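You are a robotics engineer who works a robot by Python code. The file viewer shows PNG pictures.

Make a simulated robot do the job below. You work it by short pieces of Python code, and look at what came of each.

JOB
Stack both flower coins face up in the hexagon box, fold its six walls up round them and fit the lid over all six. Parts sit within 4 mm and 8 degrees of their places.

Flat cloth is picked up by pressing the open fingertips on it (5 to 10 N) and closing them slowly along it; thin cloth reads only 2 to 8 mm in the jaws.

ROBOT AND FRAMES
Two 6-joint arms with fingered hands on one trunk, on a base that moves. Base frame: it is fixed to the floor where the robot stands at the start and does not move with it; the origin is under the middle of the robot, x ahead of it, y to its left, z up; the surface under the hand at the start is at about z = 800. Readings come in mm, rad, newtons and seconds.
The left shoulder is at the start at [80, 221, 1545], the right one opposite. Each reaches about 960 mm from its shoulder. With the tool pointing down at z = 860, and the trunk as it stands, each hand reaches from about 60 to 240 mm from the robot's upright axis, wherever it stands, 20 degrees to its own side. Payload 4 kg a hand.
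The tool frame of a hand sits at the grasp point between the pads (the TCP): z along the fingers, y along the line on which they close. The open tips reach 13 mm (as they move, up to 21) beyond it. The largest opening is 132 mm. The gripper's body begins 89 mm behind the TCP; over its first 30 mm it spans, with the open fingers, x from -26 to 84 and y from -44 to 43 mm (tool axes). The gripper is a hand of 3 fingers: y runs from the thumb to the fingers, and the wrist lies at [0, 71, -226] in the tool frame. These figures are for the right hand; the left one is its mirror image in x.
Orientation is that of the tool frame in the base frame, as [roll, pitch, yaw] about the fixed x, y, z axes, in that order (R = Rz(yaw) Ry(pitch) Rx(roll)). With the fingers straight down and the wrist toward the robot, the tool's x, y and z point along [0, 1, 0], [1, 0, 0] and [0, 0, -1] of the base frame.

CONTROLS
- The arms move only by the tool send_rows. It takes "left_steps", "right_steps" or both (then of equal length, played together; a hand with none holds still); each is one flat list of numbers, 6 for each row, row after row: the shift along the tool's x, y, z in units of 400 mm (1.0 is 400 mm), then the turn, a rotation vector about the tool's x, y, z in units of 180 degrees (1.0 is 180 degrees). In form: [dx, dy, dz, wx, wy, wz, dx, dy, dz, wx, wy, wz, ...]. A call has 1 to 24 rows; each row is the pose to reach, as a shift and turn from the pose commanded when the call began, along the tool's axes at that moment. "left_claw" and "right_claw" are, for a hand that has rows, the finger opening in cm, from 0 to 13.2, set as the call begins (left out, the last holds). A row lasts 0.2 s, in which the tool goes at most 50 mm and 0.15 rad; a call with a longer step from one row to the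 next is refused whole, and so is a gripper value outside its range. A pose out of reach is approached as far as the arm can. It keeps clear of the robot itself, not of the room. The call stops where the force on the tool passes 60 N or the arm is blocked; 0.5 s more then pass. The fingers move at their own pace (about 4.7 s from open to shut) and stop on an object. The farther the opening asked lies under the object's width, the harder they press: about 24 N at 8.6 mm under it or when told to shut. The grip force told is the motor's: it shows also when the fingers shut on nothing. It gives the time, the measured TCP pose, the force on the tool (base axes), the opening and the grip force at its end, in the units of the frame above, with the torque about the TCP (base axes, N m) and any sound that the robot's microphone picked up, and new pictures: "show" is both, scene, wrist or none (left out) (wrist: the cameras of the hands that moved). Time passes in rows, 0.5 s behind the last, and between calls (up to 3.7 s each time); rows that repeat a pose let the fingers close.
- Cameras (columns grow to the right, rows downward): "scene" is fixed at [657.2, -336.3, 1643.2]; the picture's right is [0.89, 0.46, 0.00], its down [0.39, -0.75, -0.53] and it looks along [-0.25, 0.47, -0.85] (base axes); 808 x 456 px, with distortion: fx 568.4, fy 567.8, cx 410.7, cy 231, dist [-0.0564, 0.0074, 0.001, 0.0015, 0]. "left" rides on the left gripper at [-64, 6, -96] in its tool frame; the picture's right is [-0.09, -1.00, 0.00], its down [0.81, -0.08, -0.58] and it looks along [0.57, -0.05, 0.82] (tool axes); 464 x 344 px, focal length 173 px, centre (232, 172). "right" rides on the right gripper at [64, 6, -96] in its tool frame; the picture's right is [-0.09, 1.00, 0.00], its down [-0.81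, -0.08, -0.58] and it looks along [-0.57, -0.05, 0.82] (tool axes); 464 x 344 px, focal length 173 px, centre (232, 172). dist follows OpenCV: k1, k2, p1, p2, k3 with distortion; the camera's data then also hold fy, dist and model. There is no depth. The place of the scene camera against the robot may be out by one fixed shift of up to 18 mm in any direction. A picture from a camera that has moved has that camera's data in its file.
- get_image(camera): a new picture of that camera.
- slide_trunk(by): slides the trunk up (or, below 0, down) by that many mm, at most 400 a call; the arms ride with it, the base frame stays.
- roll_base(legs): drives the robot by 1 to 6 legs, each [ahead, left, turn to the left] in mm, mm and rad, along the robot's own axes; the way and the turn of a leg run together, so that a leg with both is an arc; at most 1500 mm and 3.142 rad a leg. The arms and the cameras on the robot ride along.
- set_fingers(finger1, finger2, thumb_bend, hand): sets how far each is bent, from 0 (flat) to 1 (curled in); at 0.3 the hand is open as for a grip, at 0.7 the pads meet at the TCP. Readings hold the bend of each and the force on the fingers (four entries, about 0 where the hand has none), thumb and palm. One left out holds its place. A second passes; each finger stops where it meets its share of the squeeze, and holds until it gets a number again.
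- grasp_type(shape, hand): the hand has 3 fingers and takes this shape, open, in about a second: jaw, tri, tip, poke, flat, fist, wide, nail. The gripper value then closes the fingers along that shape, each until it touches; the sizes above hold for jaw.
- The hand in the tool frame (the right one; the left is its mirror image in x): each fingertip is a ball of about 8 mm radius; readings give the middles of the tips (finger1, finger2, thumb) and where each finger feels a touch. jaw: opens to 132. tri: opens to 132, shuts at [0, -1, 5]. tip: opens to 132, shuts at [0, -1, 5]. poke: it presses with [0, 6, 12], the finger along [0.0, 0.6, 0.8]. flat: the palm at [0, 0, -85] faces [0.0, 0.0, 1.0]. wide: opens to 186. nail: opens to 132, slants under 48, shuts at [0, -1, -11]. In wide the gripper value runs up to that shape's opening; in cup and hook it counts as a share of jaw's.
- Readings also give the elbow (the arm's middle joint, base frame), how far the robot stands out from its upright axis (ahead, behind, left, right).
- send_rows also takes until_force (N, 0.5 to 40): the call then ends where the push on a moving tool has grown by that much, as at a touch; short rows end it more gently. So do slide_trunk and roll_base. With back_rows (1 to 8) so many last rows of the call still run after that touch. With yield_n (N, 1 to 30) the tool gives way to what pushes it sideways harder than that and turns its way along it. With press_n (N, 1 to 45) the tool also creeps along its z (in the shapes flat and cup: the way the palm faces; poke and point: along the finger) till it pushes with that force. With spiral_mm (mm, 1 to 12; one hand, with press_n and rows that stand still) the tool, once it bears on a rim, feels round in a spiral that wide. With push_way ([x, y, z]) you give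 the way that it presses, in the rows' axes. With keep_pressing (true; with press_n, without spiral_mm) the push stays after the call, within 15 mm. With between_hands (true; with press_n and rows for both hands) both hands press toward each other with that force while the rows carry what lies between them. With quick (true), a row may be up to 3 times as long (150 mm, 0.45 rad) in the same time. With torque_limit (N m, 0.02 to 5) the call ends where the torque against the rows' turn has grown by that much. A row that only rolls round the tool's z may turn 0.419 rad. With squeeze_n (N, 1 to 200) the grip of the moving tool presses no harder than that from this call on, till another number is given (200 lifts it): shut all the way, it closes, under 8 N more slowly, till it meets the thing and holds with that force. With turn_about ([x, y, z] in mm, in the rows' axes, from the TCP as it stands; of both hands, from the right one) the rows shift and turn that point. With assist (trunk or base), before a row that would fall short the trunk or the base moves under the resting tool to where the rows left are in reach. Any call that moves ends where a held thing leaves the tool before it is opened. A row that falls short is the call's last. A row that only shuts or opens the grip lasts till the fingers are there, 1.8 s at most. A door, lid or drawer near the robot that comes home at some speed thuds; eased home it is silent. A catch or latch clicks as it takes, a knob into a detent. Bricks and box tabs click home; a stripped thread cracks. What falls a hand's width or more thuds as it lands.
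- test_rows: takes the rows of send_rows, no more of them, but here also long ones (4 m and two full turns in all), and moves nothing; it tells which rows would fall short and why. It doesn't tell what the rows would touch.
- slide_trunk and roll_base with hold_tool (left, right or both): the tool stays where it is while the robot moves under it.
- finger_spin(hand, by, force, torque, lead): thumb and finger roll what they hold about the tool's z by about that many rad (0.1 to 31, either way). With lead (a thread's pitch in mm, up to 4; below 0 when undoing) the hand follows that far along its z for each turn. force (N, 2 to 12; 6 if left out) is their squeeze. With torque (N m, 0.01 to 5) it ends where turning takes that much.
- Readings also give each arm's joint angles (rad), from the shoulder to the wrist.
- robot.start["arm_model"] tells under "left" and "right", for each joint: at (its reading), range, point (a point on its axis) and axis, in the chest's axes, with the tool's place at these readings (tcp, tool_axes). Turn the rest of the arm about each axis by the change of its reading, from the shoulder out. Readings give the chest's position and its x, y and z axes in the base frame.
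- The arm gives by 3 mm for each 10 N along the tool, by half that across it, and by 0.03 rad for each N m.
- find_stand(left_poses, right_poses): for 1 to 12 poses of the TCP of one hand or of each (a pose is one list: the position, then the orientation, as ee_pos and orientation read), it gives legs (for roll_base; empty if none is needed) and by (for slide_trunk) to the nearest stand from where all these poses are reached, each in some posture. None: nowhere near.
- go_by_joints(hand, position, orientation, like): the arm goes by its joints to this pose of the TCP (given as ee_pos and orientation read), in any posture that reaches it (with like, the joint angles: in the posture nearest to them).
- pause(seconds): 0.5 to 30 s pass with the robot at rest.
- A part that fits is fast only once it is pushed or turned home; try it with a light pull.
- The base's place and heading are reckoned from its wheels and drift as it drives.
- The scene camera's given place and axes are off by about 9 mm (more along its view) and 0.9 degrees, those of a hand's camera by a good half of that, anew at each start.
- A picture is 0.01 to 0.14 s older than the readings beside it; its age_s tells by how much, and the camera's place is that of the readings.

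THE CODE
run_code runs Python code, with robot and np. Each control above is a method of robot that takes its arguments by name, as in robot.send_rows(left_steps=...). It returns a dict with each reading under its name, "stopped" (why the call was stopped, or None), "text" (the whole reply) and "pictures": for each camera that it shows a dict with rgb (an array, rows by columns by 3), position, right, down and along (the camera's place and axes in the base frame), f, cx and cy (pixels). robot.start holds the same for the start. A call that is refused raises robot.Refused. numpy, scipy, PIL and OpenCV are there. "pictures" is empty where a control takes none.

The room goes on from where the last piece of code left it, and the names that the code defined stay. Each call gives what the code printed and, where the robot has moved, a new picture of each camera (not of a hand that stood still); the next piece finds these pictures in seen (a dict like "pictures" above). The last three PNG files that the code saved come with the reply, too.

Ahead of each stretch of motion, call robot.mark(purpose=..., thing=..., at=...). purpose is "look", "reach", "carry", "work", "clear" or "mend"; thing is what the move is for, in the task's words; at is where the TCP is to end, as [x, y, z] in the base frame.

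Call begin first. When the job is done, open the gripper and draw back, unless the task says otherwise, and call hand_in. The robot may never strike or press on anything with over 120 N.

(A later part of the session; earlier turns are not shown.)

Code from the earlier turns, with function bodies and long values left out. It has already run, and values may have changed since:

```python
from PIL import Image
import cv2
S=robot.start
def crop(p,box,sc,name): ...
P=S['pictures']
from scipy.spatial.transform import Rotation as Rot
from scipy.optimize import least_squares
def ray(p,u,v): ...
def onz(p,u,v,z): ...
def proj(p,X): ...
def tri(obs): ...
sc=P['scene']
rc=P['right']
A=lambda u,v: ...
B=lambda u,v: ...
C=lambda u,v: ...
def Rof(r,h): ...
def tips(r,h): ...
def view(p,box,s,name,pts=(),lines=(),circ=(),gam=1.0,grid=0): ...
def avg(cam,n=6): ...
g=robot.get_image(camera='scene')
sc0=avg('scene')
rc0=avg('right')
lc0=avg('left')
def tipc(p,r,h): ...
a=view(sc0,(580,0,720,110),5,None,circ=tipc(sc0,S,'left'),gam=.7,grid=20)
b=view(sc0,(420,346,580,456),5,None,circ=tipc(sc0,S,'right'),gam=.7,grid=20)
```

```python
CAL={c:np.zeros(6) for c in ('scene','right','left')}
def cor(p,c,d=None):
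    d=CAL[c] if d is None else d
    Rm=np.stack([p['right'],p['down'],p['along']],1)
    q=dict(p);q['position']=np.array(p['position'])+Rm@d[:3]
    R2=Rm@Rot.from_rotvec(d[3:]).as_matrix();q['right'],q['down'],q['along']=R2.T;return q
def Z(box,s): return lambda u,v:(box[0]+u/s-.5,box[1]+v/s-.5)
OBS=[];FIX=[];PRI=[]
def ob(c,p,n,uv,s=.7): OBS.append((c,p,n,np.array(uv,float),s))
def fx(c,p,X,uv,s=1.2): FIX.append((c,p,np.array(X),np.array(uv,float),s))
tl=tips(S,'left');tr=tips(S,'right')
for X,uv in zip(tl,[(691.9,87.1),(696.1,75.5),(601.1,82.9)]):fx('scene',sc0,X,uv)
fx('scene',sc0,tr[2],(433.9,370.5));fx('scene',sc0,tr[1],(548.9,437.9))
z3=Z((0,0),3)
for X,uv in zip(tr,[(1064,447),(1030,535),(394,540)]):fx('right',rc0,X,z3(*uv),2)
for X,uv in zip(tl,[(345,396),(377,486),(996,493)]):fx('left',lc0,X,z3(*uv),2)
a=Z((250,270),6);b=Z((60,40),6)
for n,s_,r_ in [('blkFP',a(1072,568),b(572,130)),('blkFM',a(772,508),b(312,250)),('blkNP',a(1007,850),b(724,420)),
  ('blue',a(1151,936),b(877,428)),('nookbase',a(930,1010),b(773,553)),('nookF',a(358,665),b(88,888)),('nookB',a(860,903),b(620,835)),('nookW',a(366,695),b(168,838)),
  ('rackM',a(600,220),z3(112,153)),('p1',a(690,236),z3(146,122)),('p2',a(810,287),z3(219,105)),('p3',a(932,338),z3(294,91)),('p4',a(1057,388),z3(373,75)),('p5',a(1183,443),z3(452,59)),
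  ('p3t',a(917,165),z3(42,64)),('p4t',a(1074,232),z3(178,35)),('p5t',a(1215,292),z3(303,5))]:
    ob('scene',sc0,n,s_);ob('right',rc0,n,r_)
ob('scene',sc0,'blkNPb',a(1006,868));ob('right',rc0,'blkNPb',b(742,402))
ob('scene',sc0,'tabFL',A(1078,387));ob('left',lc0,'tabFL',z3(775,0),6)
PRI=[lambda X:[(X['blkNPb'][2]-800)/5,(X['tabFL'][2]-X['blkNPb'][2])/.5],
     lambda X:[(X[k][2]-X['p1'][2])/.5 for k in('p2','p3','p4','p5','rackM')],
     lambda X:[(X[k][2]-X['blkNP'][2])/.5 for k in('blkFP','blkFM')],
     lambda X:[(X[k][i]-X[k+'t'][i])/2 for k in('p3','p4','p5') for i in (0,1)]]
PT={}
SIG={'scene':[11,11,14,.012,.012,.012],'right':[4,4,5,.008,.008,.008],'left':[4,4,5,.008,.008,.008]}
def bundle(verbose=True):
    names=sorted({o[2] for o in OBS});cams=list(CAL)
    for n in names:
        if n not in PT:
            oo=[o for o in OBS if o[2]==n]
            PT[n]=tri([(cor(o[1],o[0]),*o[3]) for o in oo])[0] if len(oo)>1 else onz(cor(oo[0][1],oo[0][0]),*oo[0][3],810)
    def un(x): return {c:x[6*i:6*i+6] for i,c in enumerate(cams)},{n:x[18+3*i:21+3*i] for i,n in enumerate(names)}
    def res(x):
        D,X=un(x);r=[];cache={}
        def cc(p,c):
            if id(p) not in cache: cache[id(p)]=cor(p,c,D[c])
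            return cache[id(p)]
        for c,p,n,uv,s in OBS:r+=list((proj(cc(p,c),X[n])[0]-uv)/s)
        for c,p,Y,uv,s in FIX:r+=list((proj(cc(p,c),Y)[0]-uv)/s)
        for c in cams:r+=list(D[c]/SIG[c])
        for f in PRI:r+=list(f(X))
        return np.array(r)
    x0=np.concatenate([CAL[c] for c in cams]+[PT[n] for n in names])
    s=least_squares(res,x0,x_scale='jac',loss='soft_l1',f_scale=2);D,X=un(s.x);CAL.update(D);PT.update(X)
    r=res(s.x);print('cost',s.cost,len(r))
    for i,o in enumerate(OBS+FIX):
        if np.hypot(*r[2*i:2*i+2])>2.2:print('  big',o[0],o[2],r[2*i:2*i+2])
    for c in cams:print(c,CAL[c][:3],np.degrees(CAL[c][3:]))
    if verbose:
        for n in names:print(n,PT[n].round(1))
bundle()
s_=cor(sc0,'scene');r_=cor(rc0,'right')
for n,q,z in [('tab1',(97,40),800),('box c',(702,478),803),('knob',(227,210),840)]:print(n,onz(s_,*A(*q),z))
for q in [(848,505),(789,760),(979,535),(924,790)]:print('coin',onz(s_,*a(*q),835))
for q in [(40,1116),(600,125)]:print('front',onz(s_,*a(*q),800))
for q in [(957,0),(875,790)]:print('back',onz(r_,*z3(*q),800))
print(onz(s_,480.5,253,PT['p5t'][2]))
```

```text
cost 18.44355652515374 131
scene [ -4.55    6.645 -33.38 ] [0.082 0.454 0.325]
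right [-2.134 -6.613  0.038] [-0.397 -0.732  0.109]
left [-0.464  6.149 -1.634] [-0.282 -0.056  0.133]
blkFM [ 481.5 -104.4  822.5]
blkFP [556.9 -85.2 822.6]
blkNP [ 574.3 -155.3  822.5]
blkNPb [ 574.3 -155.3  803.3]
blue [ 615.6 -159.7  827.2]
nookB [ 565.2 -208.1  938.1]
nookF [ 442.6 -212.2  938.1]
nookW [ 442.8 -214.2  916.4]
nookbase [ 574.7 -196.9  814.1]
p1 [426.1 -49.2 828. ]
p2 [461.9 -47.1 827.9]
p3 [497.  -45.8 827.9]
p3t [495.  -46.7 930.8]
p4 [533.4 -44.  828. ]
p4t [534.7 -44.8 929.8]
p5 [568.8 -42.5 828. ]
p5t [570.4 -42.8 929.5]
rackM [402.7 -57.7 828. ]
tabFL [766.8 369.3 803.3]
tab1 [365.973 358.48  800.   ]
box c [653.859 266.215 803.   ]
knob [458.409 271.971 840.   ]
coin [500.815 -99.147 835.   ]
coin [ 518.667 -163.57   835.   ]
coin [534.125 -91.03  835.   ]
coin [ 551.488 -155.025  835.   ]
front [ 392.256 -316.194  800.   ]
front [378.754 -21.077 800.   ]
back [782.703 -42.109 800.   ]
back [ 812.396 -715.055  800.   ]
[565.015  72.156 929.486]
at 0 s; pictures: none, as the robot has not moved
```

```python
AM=S['arm_model'];JI=[0,1,3,4,5,6]
CH0=np.array(S['chest position']);CHR=np.array(S['chest axes']).T
def rv(a,t):
    K=np.array([[0,-a[2],a[1]],[a[2],0,-a[0]],[-a[1],a[0],0]]);return np.eye(3)+np.sin(t)*K+(1-np.cos(t))*K@K
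MD={h:dict(at=np.array(AM[h]['at'])[JI],rg=np.array(AM[h]['range'])[JI],pt=np.array(AM[h]['point'])[JI],ax=np.array([np.array(AM[h]['axis'][j])/np.linalg.norm(AM[h]['axis'][j]) for j in JI]),tcp=np.array(AM[h]['tcp']),R=Rot.from_matrix(np.array(AM[h]['tool_axes']).T).as_matrix()) for h in AM}
def fk(h,q,dz=0):
    m=MD[h];R=CHR.copy();t=CH0+[0,0,dz];pts=[];axs=[]
    for j in range(6):
        pts.append(R@m['pt'][j]+t);axs.append(R@m['ax'][j])
        Rj=rv(m['ax'][j],q[j]-m['at'][j]);t=t+R@(m['pt'][j]-Rj@m['pt'][j]);R=R@Rj
    return R@m['tcp']+t,R@m['R'],np.array(pts),np.array(axs)
def ik(h,p,R,q0,dz=0,lim=False):
    q=np.array(q0,float)
    for it in range(60):
        pp,RR,pts,axs=fk(h,q,dz);e=np.r_[(p-pp)/300,Rot.from_matrix(R@RR.T).as_rotvec()]
        if np.linalg.norm(e)<1e-3:return q,True
        J=np.vstack([np.cross(axs,pp-pts).T/300,axs.T]);d=np.linalg.solve(J.T@J+1e-3*np.eye(6),J.T@e)
        q+=d*min(1,.4/np.abs(d).max());q[2]=max(q[2],.05)
    return q,False
def marg(h,q): rg=MD[h]['rg'];return np.minimum(q-rg[:,0],rg[:,1]-q).min()
def wrap(a):return (a+np.pi)%(2*np.pi)-np.pi
def allik(h,p,R,dz):
    for seed in ([0,.6,1,0,-1.2,0],[0,.6,1,.5,-1.2,2],[0,.6,1,-.5,-1.2,-2]):
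        q,ok=ik(h,np.array(p,float),R,seed,dz)
        if ok:break
    if not ok:return []
    q=wrap(q);q2=q.copy();q2[3]+=np.pi;q2[4]*=-1;q2[5]+=np.pi
    return sorted([q,wrap(q2)],key=lambda q:q[4])
D=np.radians
def Rdown(psi): 
    y=np.array([np.cos(D(psi)),np.sin(D(psi)),0]);z=np.array([0,0,-1.]);return np.stack([np.cross(y,z),y,z],1)
Rx=lambda a:rv([1,0,0],D(a));Ry=lambda a:rv([0,1,0],D(a));Rz=lambda a:rv([0,0,1],D(a))
for dz in(-100,-170,-250):
    print('dz',dz)
    for nm,p in(('box',[654,266,822]),('lid',[458,272,850])):
      for psi in(53,83,113,143,173,-157,-127,-97,-67):
        print(' L',nm,psi,[(q.round(2),round(marg('left',q),2)) for q in allik('left',p,Rdown(psi),dz) if marg('left',q)>-.1])
    for psi in(15.5,195.5):
      for t in(-45,-25,0,25,45):
        print(' R',psi,t,[(q.round(2),round(marg('right',q),2)) for q in allik('right',[510,-131,870],Rdown(psi)@Ry(t),dz) if marg('right',q)>-.3])
```

```text
(array([-0.02, -0.12,  1.82, -0.57, -1.29, -2.16]), np.float64(0.72)), (array([-0.02, -0.12,  1.82,  2.57,  1.29,  0.99]), np.float64(0.29))]
 L lid -97 [(array([-0.05, -0.03,  1.73, -0.7 , -1.62, -1.71]), np.float64(0.38)), (array([-0.05, -0.03,  1.73,  2.44,  1.62,  1.43]), np.float64(0.38))]
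 L lid -67 [(array([-0.03,  0.06,  1.62, -0.67, -1.94, -1.3 ]), np.float64(0.07)), (array([-0.03,  0.06,  1.62,  2.47,  1.94,  1.84]), np.float64(0.07))]
 R 15.5 -45 [(array([-0.52,  0.44,  0.97, -0.51, -2.29,  0.39]), np.float64(-0.28)), (array([-0.52,  0.44,  0.97,  2.64,  2.29, -2.75]), np.float64(-0.28))]
 R 15.5 -25 []
 R 15.5 0 []
 R 15.5 25 []
 R 15.5 45 [(array([ 0.08,  0.51,  0.86,  0.39, -2.3 , -0.54]), np.float64(-0.29)), (array([ 0.08,  0.51,  0.86, -2.75,  2.3 ,  2.6 ]), np.float64(-0.29))]
 R 195.5 -45 [(array([ 0.2 ,  0.09,  1.46,  0.97, -1.23,  2.77]), np.float64(0.23)), (array([ 0.2 ,  0.09,  1.46, -2.17,  1.23, -0.37]), np.float64(0.69))]
 R 195.5 -25 [(array([ 0.05,  0.01,  1.68,  0.6 , -1.14,  2.88]), np.float64(0.12)), (array([ 0.05,  0.01,  1.68, -2.54,  1.14, -0.26]), np.float64(0.32))]
 R 195.5 0 [(array([-0.19, -0.03,  1.79,  0.06, -1.06,  3.05]), np.float64(-0.05)), (array([-0.19, -0.03,  1.79, -3.08,  1.06, -0.09]), np.float64(-0.22))]
 R 195.5 25 [(array([-0.45, -0.02,  1.72, -0.52, -1.07, -3.02]), np.float64(-0.01)), (array([-0.45, -0.02,  1.72,  2.62,  1.07,  0.13]), np.float64(0.24))]
 R 195.5 45 [(array([-0.61,  0.03,  1.53, -0.94, -1.13, -2.86]), np.float64(0.14)), (array([-0.61,  0.03,  1.53,  2.21,  1.13,  0.28]), np.float64(0.66))]
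dz -170
 L box 53 [(array([ 0.16,  0.79,  0.63,  0.49, -1.92,  0.81]), np.float64(0.09)), (array([ 0.16,  0.79,  0.63, -2.65,  1.92, -2.33]), np.float64(0.09))]
 L box 83 [(array([ 0.2 ,  0.63,  0.9 ,  0.67, -1.75,  1.3 ]), np.float64(0.26)), (array([ 0.2 ,  0.63,  0.9 , -2.47,  1.75, -1.84]), np.float64(0.26))]
 L box 113 [(array([ 0.2 ,  0.5 ,  1.13,  0.68, -1.49,  1.76]), np.float64(0.52)), (array([ 0.2 ,  0.5 ,  1.13, -2.46,  1.49, -1.38]), np.float64(0.4))]
 L box 143 [(array([ 0.17,  0.4 ,  1.29,  0.52, -1.22,  2.26]), np.float64(0.74)), (array([ 0.17,  0.4 ,  1.29, -2.62,  1.22, -0.88]), np.float64(0.24))]
 L box 173 [(array([ 0.11,  0.35,  1.37,  0.17, -1.04,  2.88]), np.float64(0.12))]
 L box -157 [(array([ 0.03,  0.35,  1.36, -0.27, -1.06, -2.72]), np.float64(0.28)), (array([0.03, 0.35, 1.36, 2.87, 1.06, 0.42]), np.float64(-0.01))]
 L box -127 [(array([-0.02,  0.42,  1.26, -0.58, -1.28, -2.14]), np.float64(0.73)), (array([-0.02,  0.42,  1.26,  2.56,  1.28,  1.  ]), np.float64(0.3))]
 L box -97 [(array([-0.04,  0.53,  1.08, -0.7 , -1.55, -1.66]), np.float64(0.45)), (array([-0.04,  0.53,  1.08,  2.45,  1.55,  1.48]), np.float64(0.42))]
 L box -67 [(array([-0.03,  0.67,  0.84, -0.64, -1.8 , -1.19]), np.float64(0.21)), (array([-0.03,  0.67,  0.84,  2.5 ,  1.8 ,  1.95]), np.float64(0.21))]
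 L lid 53 []
 L lid 83 [(array([ 0.3 ,  0.08,  1.81,  0.74, -2.08,  1.46]), np.float64(-0.08)), (array([ 0.3 ,  0.08,  1.81, -2.4 ,  2.08, -1.69]), np.float64(-0.08))]
 L lid 113 [(array([ 0.32, -0.01,  1.92,  0.71, -1.77,  1.85]), np.float64(0.23)), (array([ 0.32, -0.01,  1.92, -2.43,  1.77, -1.29]), np.float64(0.23))]
 L lid 143 [(array([ 0.28, -0.1 ,  2.01,  0.54, -1.46,  2.28]), np.float64(0.55)), (array([ 0.28, -0.1 ,  2.01, -2.6 ,  1.46, -0.86]), np.float64(0.27))]
 L lid 173 [(array([ 0.19, -0.16,  2.06,  0.21, -1.24,  2.83]), np.float64(0.17)), (array([ 0.19, -0.16,  2.06, -2.93,  1.24, -0.31]), np.float64(-0.07))]
 L lid -157 [(array([ 0.08, -0.16,  2.06, -0.22, -1.24, -2.82]), np.float64(0.19)), (array([ 0.08, -0.16,  2.06,  2.92,  1.24,  0.33]), np.float64(-0.06))]
 L lid -127 [(array([-0.02, -0.1 ,  2.01, -0.55, -1.47, -2.27]), np.float64(0.54)), (array([-0.02, -0.1 ,  2.01,  2.59,  1.47,  0.87]), np.float64(0.27))]
 L lid -97 [(array([-0.05, -0.01,  1.91, -0.71, -1.78, -1.84]), np.float64(0.23)), (array([-0.05, -0.01,  1.91,  2.43,  1.78,  1.3 ]), np.float64(0.23))]
 L lid -67 [(array([-0.03,  0.08,  1.8 , -0.74, -2.09, -1.45]), np.float64(-0.08)), (array([-0.03,  0.08,  1.8 ,  2.41,  2.09,  1.69]), np.float64(-0.08))]
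 R 15.5 -45 []
 R 15.5 -25 []
 R 15.5 0 []
 R 15.5 25 []
 R 15.5 45 []
 R 195.5 -45 [(array([ 0.2 ,  0.08,  1.67,  0.92, -1.35,  2.95]), np.float64(0.06)), (array([ 0.2 ,  0.08,  1.67, -2.22,  1.35, -0.2 ]), np.float64(0.64))]
 R 195.5 -25 [(array([ 0.05,  0.04,  1.86,  0.56, -1.31,  3.  ]), np.float64(0.01)), (array([ 0.05,  0.04,  1.86, -2.58,  1.31, -0.15]), np.float64(0.28))]
 R 195.5 0 [(array([-0.19, -0.  ,  1.96,  0.05, -1.26,  3.07]), np.float64(-0.06)), (array([-0.19, -0.  ,  1.96, -3.09,  1.26, -0.07]), np.float64(-0.23))]
 R 195.5 25 [(array([-0.45, -0.  ,  1.9 , -0.48, -1.24, -3.12]), np.float64(-0.12)), (array([-0.45, -0.  ,  1.9 ,  2.67,  1.24,  0.02]), np.float64(0.2))]
 R 195.5 45 [(array([-0.61,  0.02,  1.74, -0.87, -1.25, -3.04]), np.float64(-0.04)), (array([-0.61,  0.02,  1.74,  2.27,  1.25,  0.1 ]), np.float64(0.59))]
dz -250
 L box 53 []
 L box 83 [(array([ 0.2 ,  0.63,  1.15,  0.71, -1.93,  1.46]), np.float64(0.07)), (array([ 0.2 ,  0.63,  1.15, -2.43,  1.93, -1.68]), np.float64(0.07))]
 L box 113 [(array([ 0.2 ,  0.52,  1.34,  0.68, -1.66,  1.91]), np.float64(0.35)), (array([ 0.2 ,  0.52,  1.34, -2.46,  1.66, -1.24]), np.float64(0.35))]
 L box 143 [(array([ 0.17,  0.43,  1.48,  0.49, -1.41,  2.37]), np.float64(0.6)), (array([ 0.17,  0.43,  1.48, -2.65,  1.41, -0.77]), np.float64(0.21))]
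 L box 173 [(array([ 0.11,  0.38,  1.56,  0.15, -1.25,  2.92]), np.float64(0.08))]
 L box -157 [(array([ 0.03,  0.38,  1.55, -0.24, -1.28, -2.78]), np.float64(0.22)), (array([0.03, 0.38, 1.55, 2.9 , 1.28, 0.36]), np.float64(-0.04))]
 L box -127 [(array([-0.02,  0.44,  1.45, -0.55, -1.46, -2.26]), np.float64(0.55)), (array([-0.02,  0.44,  1.45,  2.59,  1.46,  0.88]), np.float64(0.27))]
 L box -97 [(array([-0.04,  0.54,  1.3 , -0.71, -1.73, -1.8 ]), np.float64(0.28)), (array([-0.04,  0.54,  1.3 ,  2.44,  1.73,  1.34]), np.float64(0.28))]
 L box -67 [(array([-0.03,  0.66,  1.1 , -0.69, -1.99, -1.35]), np.float64(0.02)), (array([-0.03,  0.66,  1.1 ,  2.45,  1.99,  1.79]), np.float64(0.02))]
 L lid 53 []
 L lid 83 []
 L lid 113 [(array([ 0.32,  0.06,  2.08,  0.76, -1.95,  2.01]), np.float64(0.06)), (array([ 0.32,  0.06,  2.08, -2.38,  1.95, -1.13]), np.float64(0.06))]
 L lid 143 [(array([ 0.28, -0.03,  2.18,  0.54, -1.67,  2.4 ]), np.float64(0.34)), (array([ 0.28, -0.03,  2.18, -2.6 ,  1.67, -0.74]), np.float64(0.26))]
 L lid 173 [(array([ 0.19, -0.08,  2.24,  0.2 , -1.48,  2.88]), np.float64(0.12)), (array([ 0.19, -0.08,  2.24, -2.94,  1.48, -0.26]), np.float64(-0.08))]
 L lid -157 [(array([ 0.07, -0.08,  2.24, -0.21, -1.48, -2.87]), np.float64(0.13)), (array([ 0.07, -0.08,  2.24,  2.93,  1.48,  0.27]), np.float64(-0.07))]
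 L lid -127 [(array([-0.02, -0.03,  2.18, -0.55, -1.67, -2.39]), np.float64(0.33)), (array([-0.02, -0.03,  2.18,  2.59,  1.67,  0.75]), np.float64(0.27))]
 L lid -97 [(array([-0.05,  0.06,  2.08, -0.76, -1.95, -2.01]), np.float64(0.05)), (array([-0.05,  0.06,  2.08,  2.38,  1.95,  1.14]), np.float64(0.05))]
 L lid -67 []
 R 15.5 -45 []
 R 15.5 -25 []
 R 15.5 0 []
 R 15.5 25 []
 R 15.5 45 []
 R 195.5 -45 [(array([ 0.2 ,  0.12,  1.86,  0.89, -1.49,  3.13]), np.float64(-0.13)), (array([ 0.2 ,  0.12,  1.86, -2.25,  1.49, -0.01]), np.float64(0.52))]
 R 195.5 -25 [(array([ 0.05,  0.1 ,  2.02,  0.54, -1.51,  3.12]), np.float64(-0.12)), (array([ 0.05,  0.1 ,  2.02, -2.6 ,  1.51, -0.02]), np.float64(0.26))]
 R 195.5 0 [(array([-0.19,  0.08,  2.11,  0.05, -1.5 ,  3.08]), np.float64(-0.08)), (array([-0.19,  0.08,  2.11, -3.09,  1.5 , -0.06]), np.float64(-0.23))]
 R 195.5 25 [(array([-0.45,  0.07,  2.06, -0.45, -1.45,  3.05]), np.float64(-0.05)), (array([-0.45,  0.07,  2.06,  2.69,  1.45, -0.09]), np.float64(0.17))]
 R 195.5 45 [(array([-0.61,  0.07,  1.93, -0.83, -1.41,  3.07]), np.float64(-0.07)), (array([-0.61,  0.07,  1.93,  2.31,  1.41, -0.07]), np.float64(0.55))]
at 0 s; pictures: none, as the robot has not moved
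```

```python
import time
def circle(c,n,r,k=60):
    n=np.array(n,float)/np.linalg.norm(n);u=np.cross(n,[0,0,1.]) if abs(n[2])<.9 else np.cross(n,[1.,0,0]);u/=np.linalg.norm(u);v=np.cross(n,u)
    t=np.linspace(0,2*np.pi,k+1)[:,None];return np.array(c)+r*(np.cos(t)*u+np.sin(t)*v)
def dpoly(L,q):
    a=L[:-1];d=L[1:]-a;t=np.clip(((q-a)*d).sum(1)/(d*d).sum(1),0,1);return np.linalg.norm(a+t[:,None]*d-q,axis=1).min()
az=lambda a:np.array([np.cos(D(a)),np.sin(D(a)),0])
coins={}
for nm,c0,sp,rp in [('A',[510,-131,845],[(848,505),(789,760)],[(365,252),(323,300),(350,392),(420,475),(495,510),(531,460),(420,270)]),('B',[543,-123,845],[(979,535),(924,790)],[(478,193),(447,250),(475,345),(545,432),(610,462),(636,415)])]:
    def res(x):
        Cc=circle(x[:3],az(x[4]),x[3],180);L=proj(s_,Cc);M=proj(r_,Cc)
        return list(L[L[:,1].argmin()]-a(*sp[0]))+list(L[L[:,1].argmax()]-a(*sp[1]))+[dpoly(M,np.array(b(*q))) for q in rp]
    s=least_squares(res,c0+[32,15],diff_step=1e-4);print(nm,s.x,s.fun);coins[nm]=s.x
for dz in(0,20,40):
  for P_ in([510,-131,870],[510,-131,895],[510,-131,930],[543,-123,870],[543,-123,895]):
    print(dz,P_,[[allik('right',P_,Rdown(15)@Rx(-al)@Ry(t),dz)[0][4].round(2) if allik('right',P_,Rdown(15)@Rx(-al)@Ry(t),dz) else None for al in(0,4,10)] for t in(0,)])
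print((Rdown(15)@Rx(-10))[:,2])
```

```text
A [ 511.772 -134.241  843.569   31.665   13.734] [0.024 0.093 0.139 0.267 0.392 0.033 0.293 0.155 0.047 0.259 0.476]
B [ 544.127 -125.729  843.841   31.611   14.376] [-0.13  -0.369  0.079  0.108  0.16   0.171  0.747  0.068  0.342  0.505]
0 [510, -131, 870] [[np.float64(-2.01), np.float64(-1.99), np.float64(-1.94)]]
0 [510, -131, 895] [[np.float64(-2.1), np.float64(-2.08), np.float64(-2.02)]]
0 [510, -131, 930] [[np.float64(-2.22), np.float64(-2.19), np.float64(-2.13)]]
0 [543, -123, 870] [[np.float64(-1.9), np.float64(-1.91), np.float64(-1.88)]]
0 [543, -123, 895] [[np.float64(-2.02), np.float64(-2.01), np.float64(-1.97)]]
20 [510, -131, 870] [[np.float64(-1.93), np.float64(-1.91), np.float64(-1.87)]]
20 [510, -131, 895] [[np.float64(-2.03), np.float64(-2.01), np.float64(-1.96)]]
20 [510, -131, 930] [[np.float64(-2.16), np.float64(-2.13), np.float64(-2.07)]]
20 [543, -123, 870] [[np.float64(-1.75), np.float64(-1.82), np.float64(-1.81)]]
20 [543, -123, 895] [[np.float64(-1.93), np.float64(-1.93), np.float64(-1.9)]]
40 [510, -131, 870] [[np.float64(-1.82), np.float64(-1.83), np.float64(-1.8)]]
40 [510, -131, 895] [[np.float64(-1.95), np.float64(-1.93), np.float64(-1.89)]]
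40 [510, -131, 930] [[np.float64(-2.09), np.float64(-2.06), np.float64(-2.01)]]
40 [543, -123, 870] [[None, np.float64(-1.67), np.float64(-1.72)]]
40 [543, -123, 895] [[np.float64(-1.8), np.float64(-1.84), np.float64(-1.83)]]
[ 0.168  0.045 -0.985]
at 0 s; pictures: none, as the robot has not moved
```

```python
from scipy.spatial.transform import Slerp,RotationSpline
from scipy.interpolate import CubicSpline,PchipInterpolator
last=S;HS=('left','right')
CMD={h:(np.array(S[h+'_ee_pos'],float),Rof(S,h)) for h in HS}
def ang(R1,R2):return np.linalg.norm(Rot.from_matrix(R1.T@R2).as_rotvec())
def mkpath(st,wps):
    w=[st]+[(np.array(p,float),R) for p,R in wps]
    d=[max(np.linalg.norm(b[0]-a[0])/45,ang(a[1],b[1])/.14,1e-3) for a,b in zip(w[:-1],w[1:])]
    t=np.r_[0,np.cumsum(d)];L=t[-1];t/=L
    fp=PchipInterpolator(t,[x[0] for x in w]);fr=Slerp(t,Rot.from_matrix([x[1] for x in w]))
    return L,(lambda s:(fp(s),fr(min(max(s,0),1)).as_matrix()))
def prof(n):
    k=np.arange(n)+.5;m=max(1,min(3,n/3));v=np.minimum(1,np.minimum(k,n-k)/m);return np.cumsum(v)/v.sum()
def plan(n=None,**hw):
    ps={h:mkpath(CMD[h],w) for h,w in hw.items() if w is not None}
    n=n or 1
    while True:
        out={h:[f(s) for s in prof(n)] for h,(L,f) in ps.items()}
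        if all(np.linalg.norm(b[0]-a[0])<45 and ang(a[1],b[1])<.142 for h in out for a,b in zip([CMD[h]]+out[h][:-1],out[h])):return out
        n+=1
def rows(h,poses):
    p0,R0=CMD[h];return [float(x) for p,R in poses for x in np.r_[R0.T@(np.array(p)-p0)/400,Rot.from_matrix(R0.T@R).as_rotvec()/np.pi]]
def qof(h):return np.array(last[h+'_joint angles'])[JI]
def dzof():return last['chest position'][2]-CH0[2]
wallx=lambda y:781-.043*y
def check(out,dz=None,q0=None,ev=4):
    for h,ps in out.items():
        q=qof(h) if q0 is None else q0[h];mm=9;ww=999
        for i,(p,R) in enumerate(ps):
            q,ok=ik(h,p,R,q,dzof() if dz is None else dz);w=p+R@[0,71,-226]
            cl=min(wallx(w[1])-w[0]-60,*[wallx(x[1])-x[0] for x in (p+R@[84*(1 if h=='right' else -1),6,-96],p+R@[0,84,0],p+R@[0,-84,0])])
            mm=min(mm,marg(h,q));ww=min(ww,cl)
            if i%ev==0 or i==len(ps)-1 or not ok:print(h,i,p.round(0),q.round(2),'' if ok else 'NOIK')
        print(h,'rows',len(ps),'min margin %.2f wall %.0f'%(mm,ww))
def rep(r,hs=HS):
    print('t',r['time'],'stopped:',r['stopped'],'chest',r['chest position'],{k:r[k] for k in r if 'sound' in k or 'heard' in k})
    for h in hs:print(' ',h,'pos',r[h+'_ee_pos'],'err',(np.array(r[h+'_ee_pos'])-CMD[h][0]).round(1),'%.3f'%ang(Rof(r,h),CMD[h][1]),'F',r[h+'_ft_force'],'open',r[h+'_opening'],'grip',r[h+'_gripper_force'],r[h+'_finger forces'],r[h+'_fingertips'])
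def upd(r,hs=HS):
    global last;last=r;rep(r,hs)
    for h in HS:
        if (r['stopped'] and h in hs) or np.linalg.norm(np.array(r[h+'_ee_pos'])-CMD[h][0])>6 or ang(Rof(r,h),CMD[h][1])>.04:
            CMD[h]=(np.array(r[h+'_ee_pos'],float),Rof(r,h));print('  resync',h)
    return r
def run(out,**kw):
    n=len(next(iter(out.values())))
    for i in range(0,n,24):
        r=robot.send_rows(**{h+'_steps':rows(h,out[h][i:i+24]) for h in out},**kw)
        for h in out:CMD[h]=out[h][i:i+24][-1]
        upd(r,tuple(out))
        if r['stopped']:break
    return r
def test(out):print(robot.test_rows(**{h+'_steps':rows(h,out[h][:24]) for h in out})['text'])
def trunk(by,**kw):
    z0=last['chest position'][2];r=robot.slide_trunk(by=by,**kw)
    for h in HS:
        if kw.get('hold_tool') not in (h,'both'):CMD[h]=(CMD[h][0]+[0,0,by],CMD[h][1])
    return upd(r)
sv=dict(CMD)
for h in HS:CMD[h]=(CMD[h][0]+[0,0,30],CMD[h][1])
W1=dict(right=[([570,-140,985],Rdown(10)@Rx(-20)),([512,-134,915],Rdown(14.5)@Rx(-12))],left=[([640,370,1020],Rdown(40)@Rx(-22)),([600,270,960],Rdown(115))])
o=plan(**W1);check(o,30,ev=2)
CMD.update(sv)
```

```text
right 0 [ 663. -151. 1050.] [-0.11  1.04  0.21  0.07 -1.94  0.1 ] NOIK
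right 2 [ 648. -149. 1042.] [-0.12  0.78  0.71  0.06 -2.13  0.1 ] 
right 4 [ 625. -146. 1028.] [-0.13  0.61  0.99  0.04 -2.16  0.07] 
right 6 [ 603. -144. 1013.] [-0.14  0.47  1.18  0.02 -2.13  0.04] 
right 8 [ 582. -141.  996.] [-0.16  0.35  1.32  0.01 -2.07  0.01] 
right 10 [ 562. -139.  977.] [-0.17  0.27  1.37 -0.01 -2.02 -0.02] 
right 12 [ 543. -137.  957.] [-0.18  0.25  1.34 -0.01 -2.01 -0.03] 
right 14 [ 525. -135.  934.] [-0.19  0.24  1.29 -0.02 -1.99 -0.05] 
right 16 [ 513. -134.  917.] [-0.2   0.24  1.24 -0.03 -1.97 -0.06] 
right 17 [ 512. -134.  915.] [-0.2   0.24  1.24 -0.03 -1.96 -0.06] 
right rows 18 min margin -0.15 wall -6
left 0 [ 688.  441. 1053.] [ 0.31  0.64  1.   -0.21 -1.82 -0.26] 
left 2 [ 673.  420. 1044.] [ 0.29  0.6   1.05 -0.12 -1.88 -0.06] 
left 4 [ 652.  390. 1030.] [ 0.26  0.55  1.11  0.02 -1.93  0.24] 
left 6 [ 637.  365. 1017.] [ 0.24  0.51  1.13  0.18 -1.92  0.55] 
left 8 [ 626.  341. 1005.] [ 0.23  0.48  1.14  0.33 -1.87  0.83] 
left 10 [615. 319. 992.] [ 0.23  0.45  1.15  0.46 -1.78  1.09] 
left 12 [607. 299. 980.] [ 0.23  0.41  1.17  0.56 -1.66  1.33] 
left 14 [601. 282. 968.] [ 0.23  0.37  1.18  0.65 -1.53  1.55] 
left 16 [600. 271. 961.] [ 0.23  0.35  1.19  0.69 -1.42  1.69] 
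left 17 [600. 270. 960.] [ 0.23  0.34  1.19  0.69 -1.41  1.71] 
left rows 18 min margin 0.08 wall -1
at 0 s; pictures: none, as the robot has not moved
```

```python
sv=dict(CMD)
for h in HS:CMD[h]=(CMD[h][0]+[0,0,30],CMD[h][1])
W1=dict(right=[([635,-147,1022],Rdown(4)@Rx(-16)),([575,-140,980],Rdown(10)@Rx(-27)),([512,-134,915],Rdown(14.5)@Rx(-12))],left=[([635,375,1025],Rdown(40)@Rx(-22)),([610,290,990],Rdown(150))])
o=plan(**W1);check(o,30,ev=3)
CMD.update(sv)
robot.mark(purpose='reach',thing='first flower coin',at=[512,-134,915])
r=trunk(30)
o=plan(**W1);test(o)
```

```text
right 0 [ 665. -151. 1050.] [-0.11  1.04  0.21  0.07 -1.94  0.11] NOIK
right 3 [ 659. -150. 1043.] [-0.11  0.79  0.71  0.06 -2.09  0.1 ] 
right 6 [ 644. -148. 1029.] [-0.13  0.6   1.01  0.04 -2.09  0.08] 
right 9 [ 620. -145. 1011.] [-0.14  0.44  1.23  0.02 -2.03  0.04] 
right 12 [ 584. -141.  987.] [-0.16  0.26  1.42  0.   -1.93 -0.  ] 
right 15 [ 553. -138.  960.] [-0.17  0.22  1.4  -0.01 -1.93 -0.03] 
right 18 [ 525. -135.  931.] [-0.19  0.23  1.31 -0.02 -1.96 -0.05] 
right 21 [ 512. -134.  915.] [-0.2   0.24  1.24 -0.03 -1.96 -0.06] 
right rows 22 min margin -0.09 wall -7
left 0 [ 688.  441. 1053.] [ 0.31  0.64  1.   -0.21 -1.82 -0.26] 
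left 3 [ 656.  405. 1038.] [ 0.28  0.55  1.11 -0.05 -1.93  0.09] 
left 6 [ 633.  370. 1023.] [ 0.25  0.5   1.17  0.18 -1.94  0.55] 
left 9 [ 624.  344. 1012.] [ 0.24  0.46  1.2   0.37 -1.83  0.98] 
left 12 [ 617.  321. 1002.] [ 0.23  0.41  1.24  0.5  -1.66  1.37] 
left 15 [613. 303. 995.] [ 0.23  0.35  1.3   0.56 -1.45  1.74] 
left 18 [610. 292. 991.] [ 0.22  0.29  1.36  0.54 -1.25  2.11] 
left 21 [610. 290. 990.] [ 0.22  0.27  1.39  0.5  -1.15  2.31] 
left rows 22 min margin 0.05 wall -1
t 0.9 stopped: None chest [5.4, 0.8, 1574.8] {}
  left pos [688.0, 443.6, 1052.2] err [-2.4  0.2 -1.8] 0.000 F [0.3, -0.5, -0.2] open 132.0 grip 0.1 [0.0, 0.1, 0.1, 0.1, 0.0, 0.0] [[-12.2, 74.3, 4.8], [12.2, 74.2, 4.6], [0.2, -74.5, 4.0]]
  right pos [664.6, -151.3, 1051.2] err [-0.6  0.   0.5] 0.002 F [-0.5, -0.5, -0.3] open 131.8 grip 0.1 [0.1, 0.0, 0.0, 0.0, 0.1, 0.0] [[12.1, 73.4, 5.1], [-11.4, 73.7, 5.5], [-0.1, -75.1, 3.0]]
right hand would fall short: row 3, 4, 5, 6, 7, 8, 9, 10, 11, 12, 13, 14, 15, 16, 17, 18, 19, 20, 21, 22 (row 3: joint 5 at its end (1 is at the shoulder); short by 5.0 mm and 0.052 rad; another posture of the arm reaches the last pose; with assist the robot looks for a place from which the rows are in reach)
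left fingertips at the last pose, as now bent (base frame): [[549.0, 337.0, 985.0], [537.0, 316.0, 985.0], [672.0, 252.0, 986.0]]
right fingertips at the last pose, as now bent (base frame): [[577.0, -105.0, 928.0], [583.0, -128.0, 928.0], [438.0, -153.0, 897.0]]
at 1 s; pictures: scene, right, left
```

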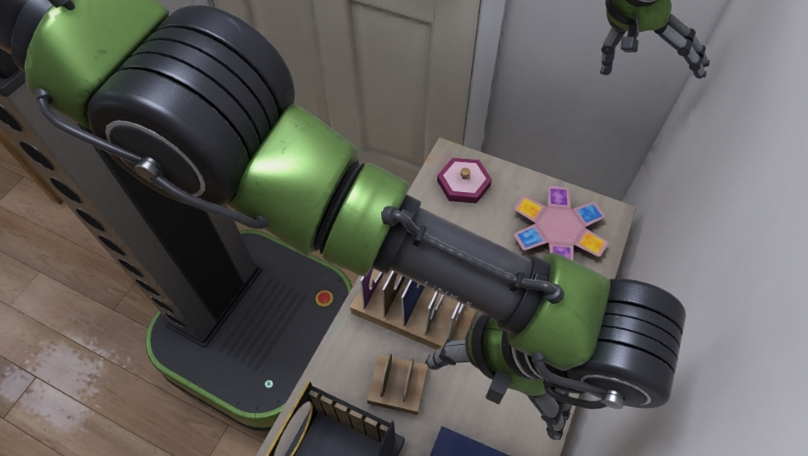

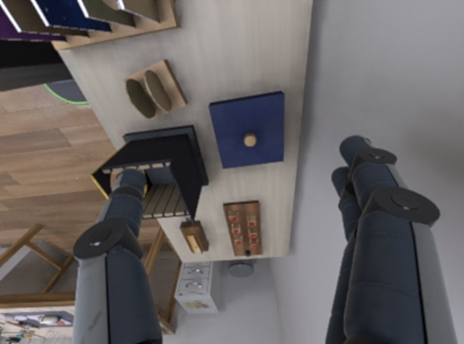

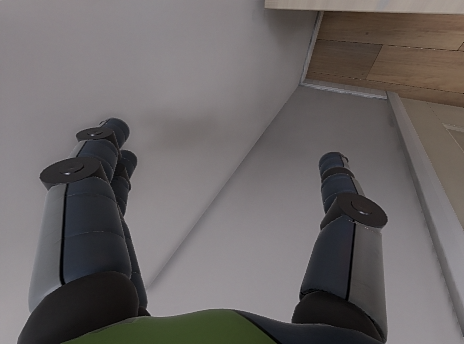

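```python
SN=[dict(r=S,scene=sc0,right=rc0,left=lc0)]
def snap(cams=('scene','right','left'),n=5):
    d=dict(r=last)
    for c in cams:d[c]=avg(c,n)
    SN.append(d);print('snap',len(SN)-1);return d
snap()
def jpath(h,qs,end=None):
    q0=qof(h);dz=dzof();p0,R0=fk(h,q0,dz)[:2];dp=CMD[h][0]-p0;dR=Rot.from_matrix(CMD[h][1]@R0.T).as_rotvec()
    Q=np.array([q0]+list(qs));t=np.r_[0,np.cumsum(np.linalg.norm(np.diff(Q,axis=0),axis=1))];fq=PchipInterpolator(t/t[-1],Q)
    def f(s):
        p,R=fk(h,fq(s),dz)[:2]
        if s>.99999 and end is not None:return np.array(end[0],float),end[1]
        return p+(1-s)*dp,Rot.from_rotvec((1-s)*dR).as_matrix()@R
    return f
_mk=mkpath
def mkpath(st,w): return (1,w) if callable(w) else _mk(st,w)
E=(np.array([512.,-134,915]),Rdown(14.5)@Rx(-14))
qe,ok=ik('right',*E,[-0.2,0.24,1.24,-0.03,-1.96,-0.06],dzof());print(qe,qof('right'))
qm=(qe+qof('right'))/2;qm[4]=-1.95
W1['right']=jpath('right',[qm,qe],E)
o=plan(**W1);check({'right':o['right']},ev=2);test(o)
```

```text
snap 1
[-0.2    0.213  1.277 -0.025 -1.944 -0.057] [-0.105  0.986  0.335  0.075 -2.016  0.113]
right 0 [ 665. -151. 1049.] [-0.11  1.02  0.25  0.07 -1.96  0.11] NOIK
right 1 [ 664. -150. 1043.] [-0.11  1.03  0.21  0.07 -1.92  0.1 ] NOIK
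right 2 [ 661. -148. 1033.] [-0.11  1.02  0.21  0.06 -1.9   0.09] NOIK
right 4 [ 654. -144. 1012.] [-0.12  0.88  0.43  0.06 -1.94  0.08] 
right 6 [ 644. -140.  992.] [-0.13  0.79  0.56  0.05 -1.94  0.06] 
right 8 [ 631. -137.  974.] [-0.14  0.7   0.67  0.04 -1.94  0.05] 
right 10 [ 614. -135.  959.] [-0.15  0.61  0.78  0.03 -1.94  0.03] 
right 12 [ 596. -134.  945.] [-0.16  0.53  0.89  0.01 -1.94  0.01] 
right 14 [ 575. -133.  934.] [-0.17  0.44  0.99  0.   -1.94 -0.01] 
right 16 [ 553. -133.  925.] [-0.18  0.36  1.1  -0.01 -1.94 -0.03] 
right 18 [ 530. -133.  919.] [-0.19  0.28  1.2  -0.02 -1.94 -0.04] 
right 20 [ 514. -134.  916.] [-0.2   0.22  1.27 -0.02 -1.94 -0.06] 
right 21 [ 512. -134.  915.] [-0.2   0.21  1.28 -0.02 -1.94 -0.06] 
right rows 22 min margin 0.04 wall -8
every row is in reach
left fingertips at the last pose, as now bent (base frame): [[549.0, 337.0, 985.0], [537.0, 316.0, 985.0], [672.0, 252.0, 986.0]]
right fingertips at the last pose, as now bent (base frame): [[576.0, -105.0, 930.0], [582.0, -129.0, 930.0], [439.0, -153.0, 895.0]]
at 1 s; pictures: scene
```

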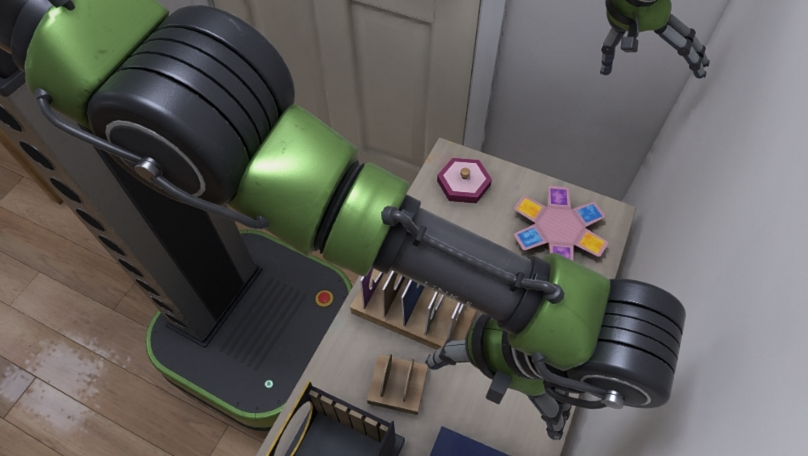

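```python
r=run(o,right_claw=1.8,left_claw=8.5)
d=snap()
view(d['right'],(0,0,464,344),3,'a.png',circ=tipc(cor(d['right'],'right'),last,'right'),lines=[proj(cor(d['right'],'right'),circle(c[:3],az(c[4]),c[3])) for c in coins.values()],gam=.7,grid=20)
view(d['left'],(0,0,464,344),3,'b.png',circ=tipc(cor(d['left'],'left'),last,'left'),gam=.7,grid=20)
view(d['scene'],(300,0,750,456),3,'c.png',circ=tipc(cor(d['scene'],'scene'),last,'left')+tipc(cor(d['scene'],'scene'),last,'right'),gam=.7,grid=20)
print(r['text'])
```

```text
t 6.6 stopped: None chest [3.3, 1.1, 1574.1] {}
  right pos [508.6, -136.0, 916.2] err [-3.4 -2.   1.2] 0.006 F [-0.3, 0.1, -0.3] open 17.4 grip 0.0 [0.0, 0.0, 0.1, 0.1, 0.0, 0.0] [[11.9, 17.1, 5.8], [-11.8, 17.1, 4.7], [0.5, -18.0, 4.1]]
  left pos [607.2, 287.9, 988.6] err [-2.8 -2.1 -1.4] 0.004 F [1.5, -0.3, -0.3] open 85.9 grip 0.1 [0.0, 0.0, 0.0, 0.0, 0.1, 0.0] [[-12.2, 50.5, 5.4], [12.1, 49.8, 4.0], [-0.4, -50.5, 5.0]]
snap 2
time: 6.6
left_ee_pos: [607.2, 287.9, 988.6]
left_orientation: [3.139, 0.002, -2.096]
left_ft_force: [1.5, -0.3, -0.3]
left_torque: [-0.04, 0.01, 0.0]
left_opening: 85.9
left_gripper_force: 0.1
left_shape: jaw
left_bend: [0.44, 0.44, 0.44]
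left_finger forces: [0.0, 0.0, 0.0, 0.0, 0.1, 0.0]
left_fingertips: [[-12.2, 50.5, 5.4], [12.1, 49.8, 4.0], [-0.4, -50.5, 5.0]]
left_joint angles: [0.218, 0.251, 0.0, 1.419, 0.492, -1.161, 2.316]
left_elbow: [203.9, 250.7, 1219.8]
right_ee_pos: [508.6, -136.0, 916.2]
right_orientation: [2.9, 0.002, 1.819]
right_ft_force: [-0.3, 0.1, -0.3]
right_torque: [0.01, 0.03, -0.01]
right_opening: 17.4
right_gripper_force: 0.0
right_shape: jaw
right_bend: [0.65, 0.65, 0.65]
right_finger forces: [0.0, 0.0, 0.1, 0.1, 0.0, 0.0]
right_fingertips: [[11.9, 17.1, 5.8], [-11.8, 17.1, 4.7], [0.5, -18.0, 4.1]]
right_joint angles: [-0.201, 0.195, 0.0, 1.311, -0.026, -1.958, -0.051]
right_elbow: [188.5, -199.6, 1214.9]
left joints allow a turn about the tool's z of: [1.745, -0.524]
right joints allow a turn about the tool's z of: [3.142, -2.967]
trunk travel left (down, up): [-828.0, 12.0]
robot x, y, heading: [-0.9, 3.2, 0.001]
stands out: [678.0, 290.0, 385.0, 305.0]
chest position: [3.3, 1.1, 1574.1]
chest axes: [[1.0, 0.0, -0.0025], [0.0, 1.0, -0.0004], [0.0025, 0.0004, 1.0]]
at 7 s; pictures: scene, right, left, a.png, b.png, c.png
```

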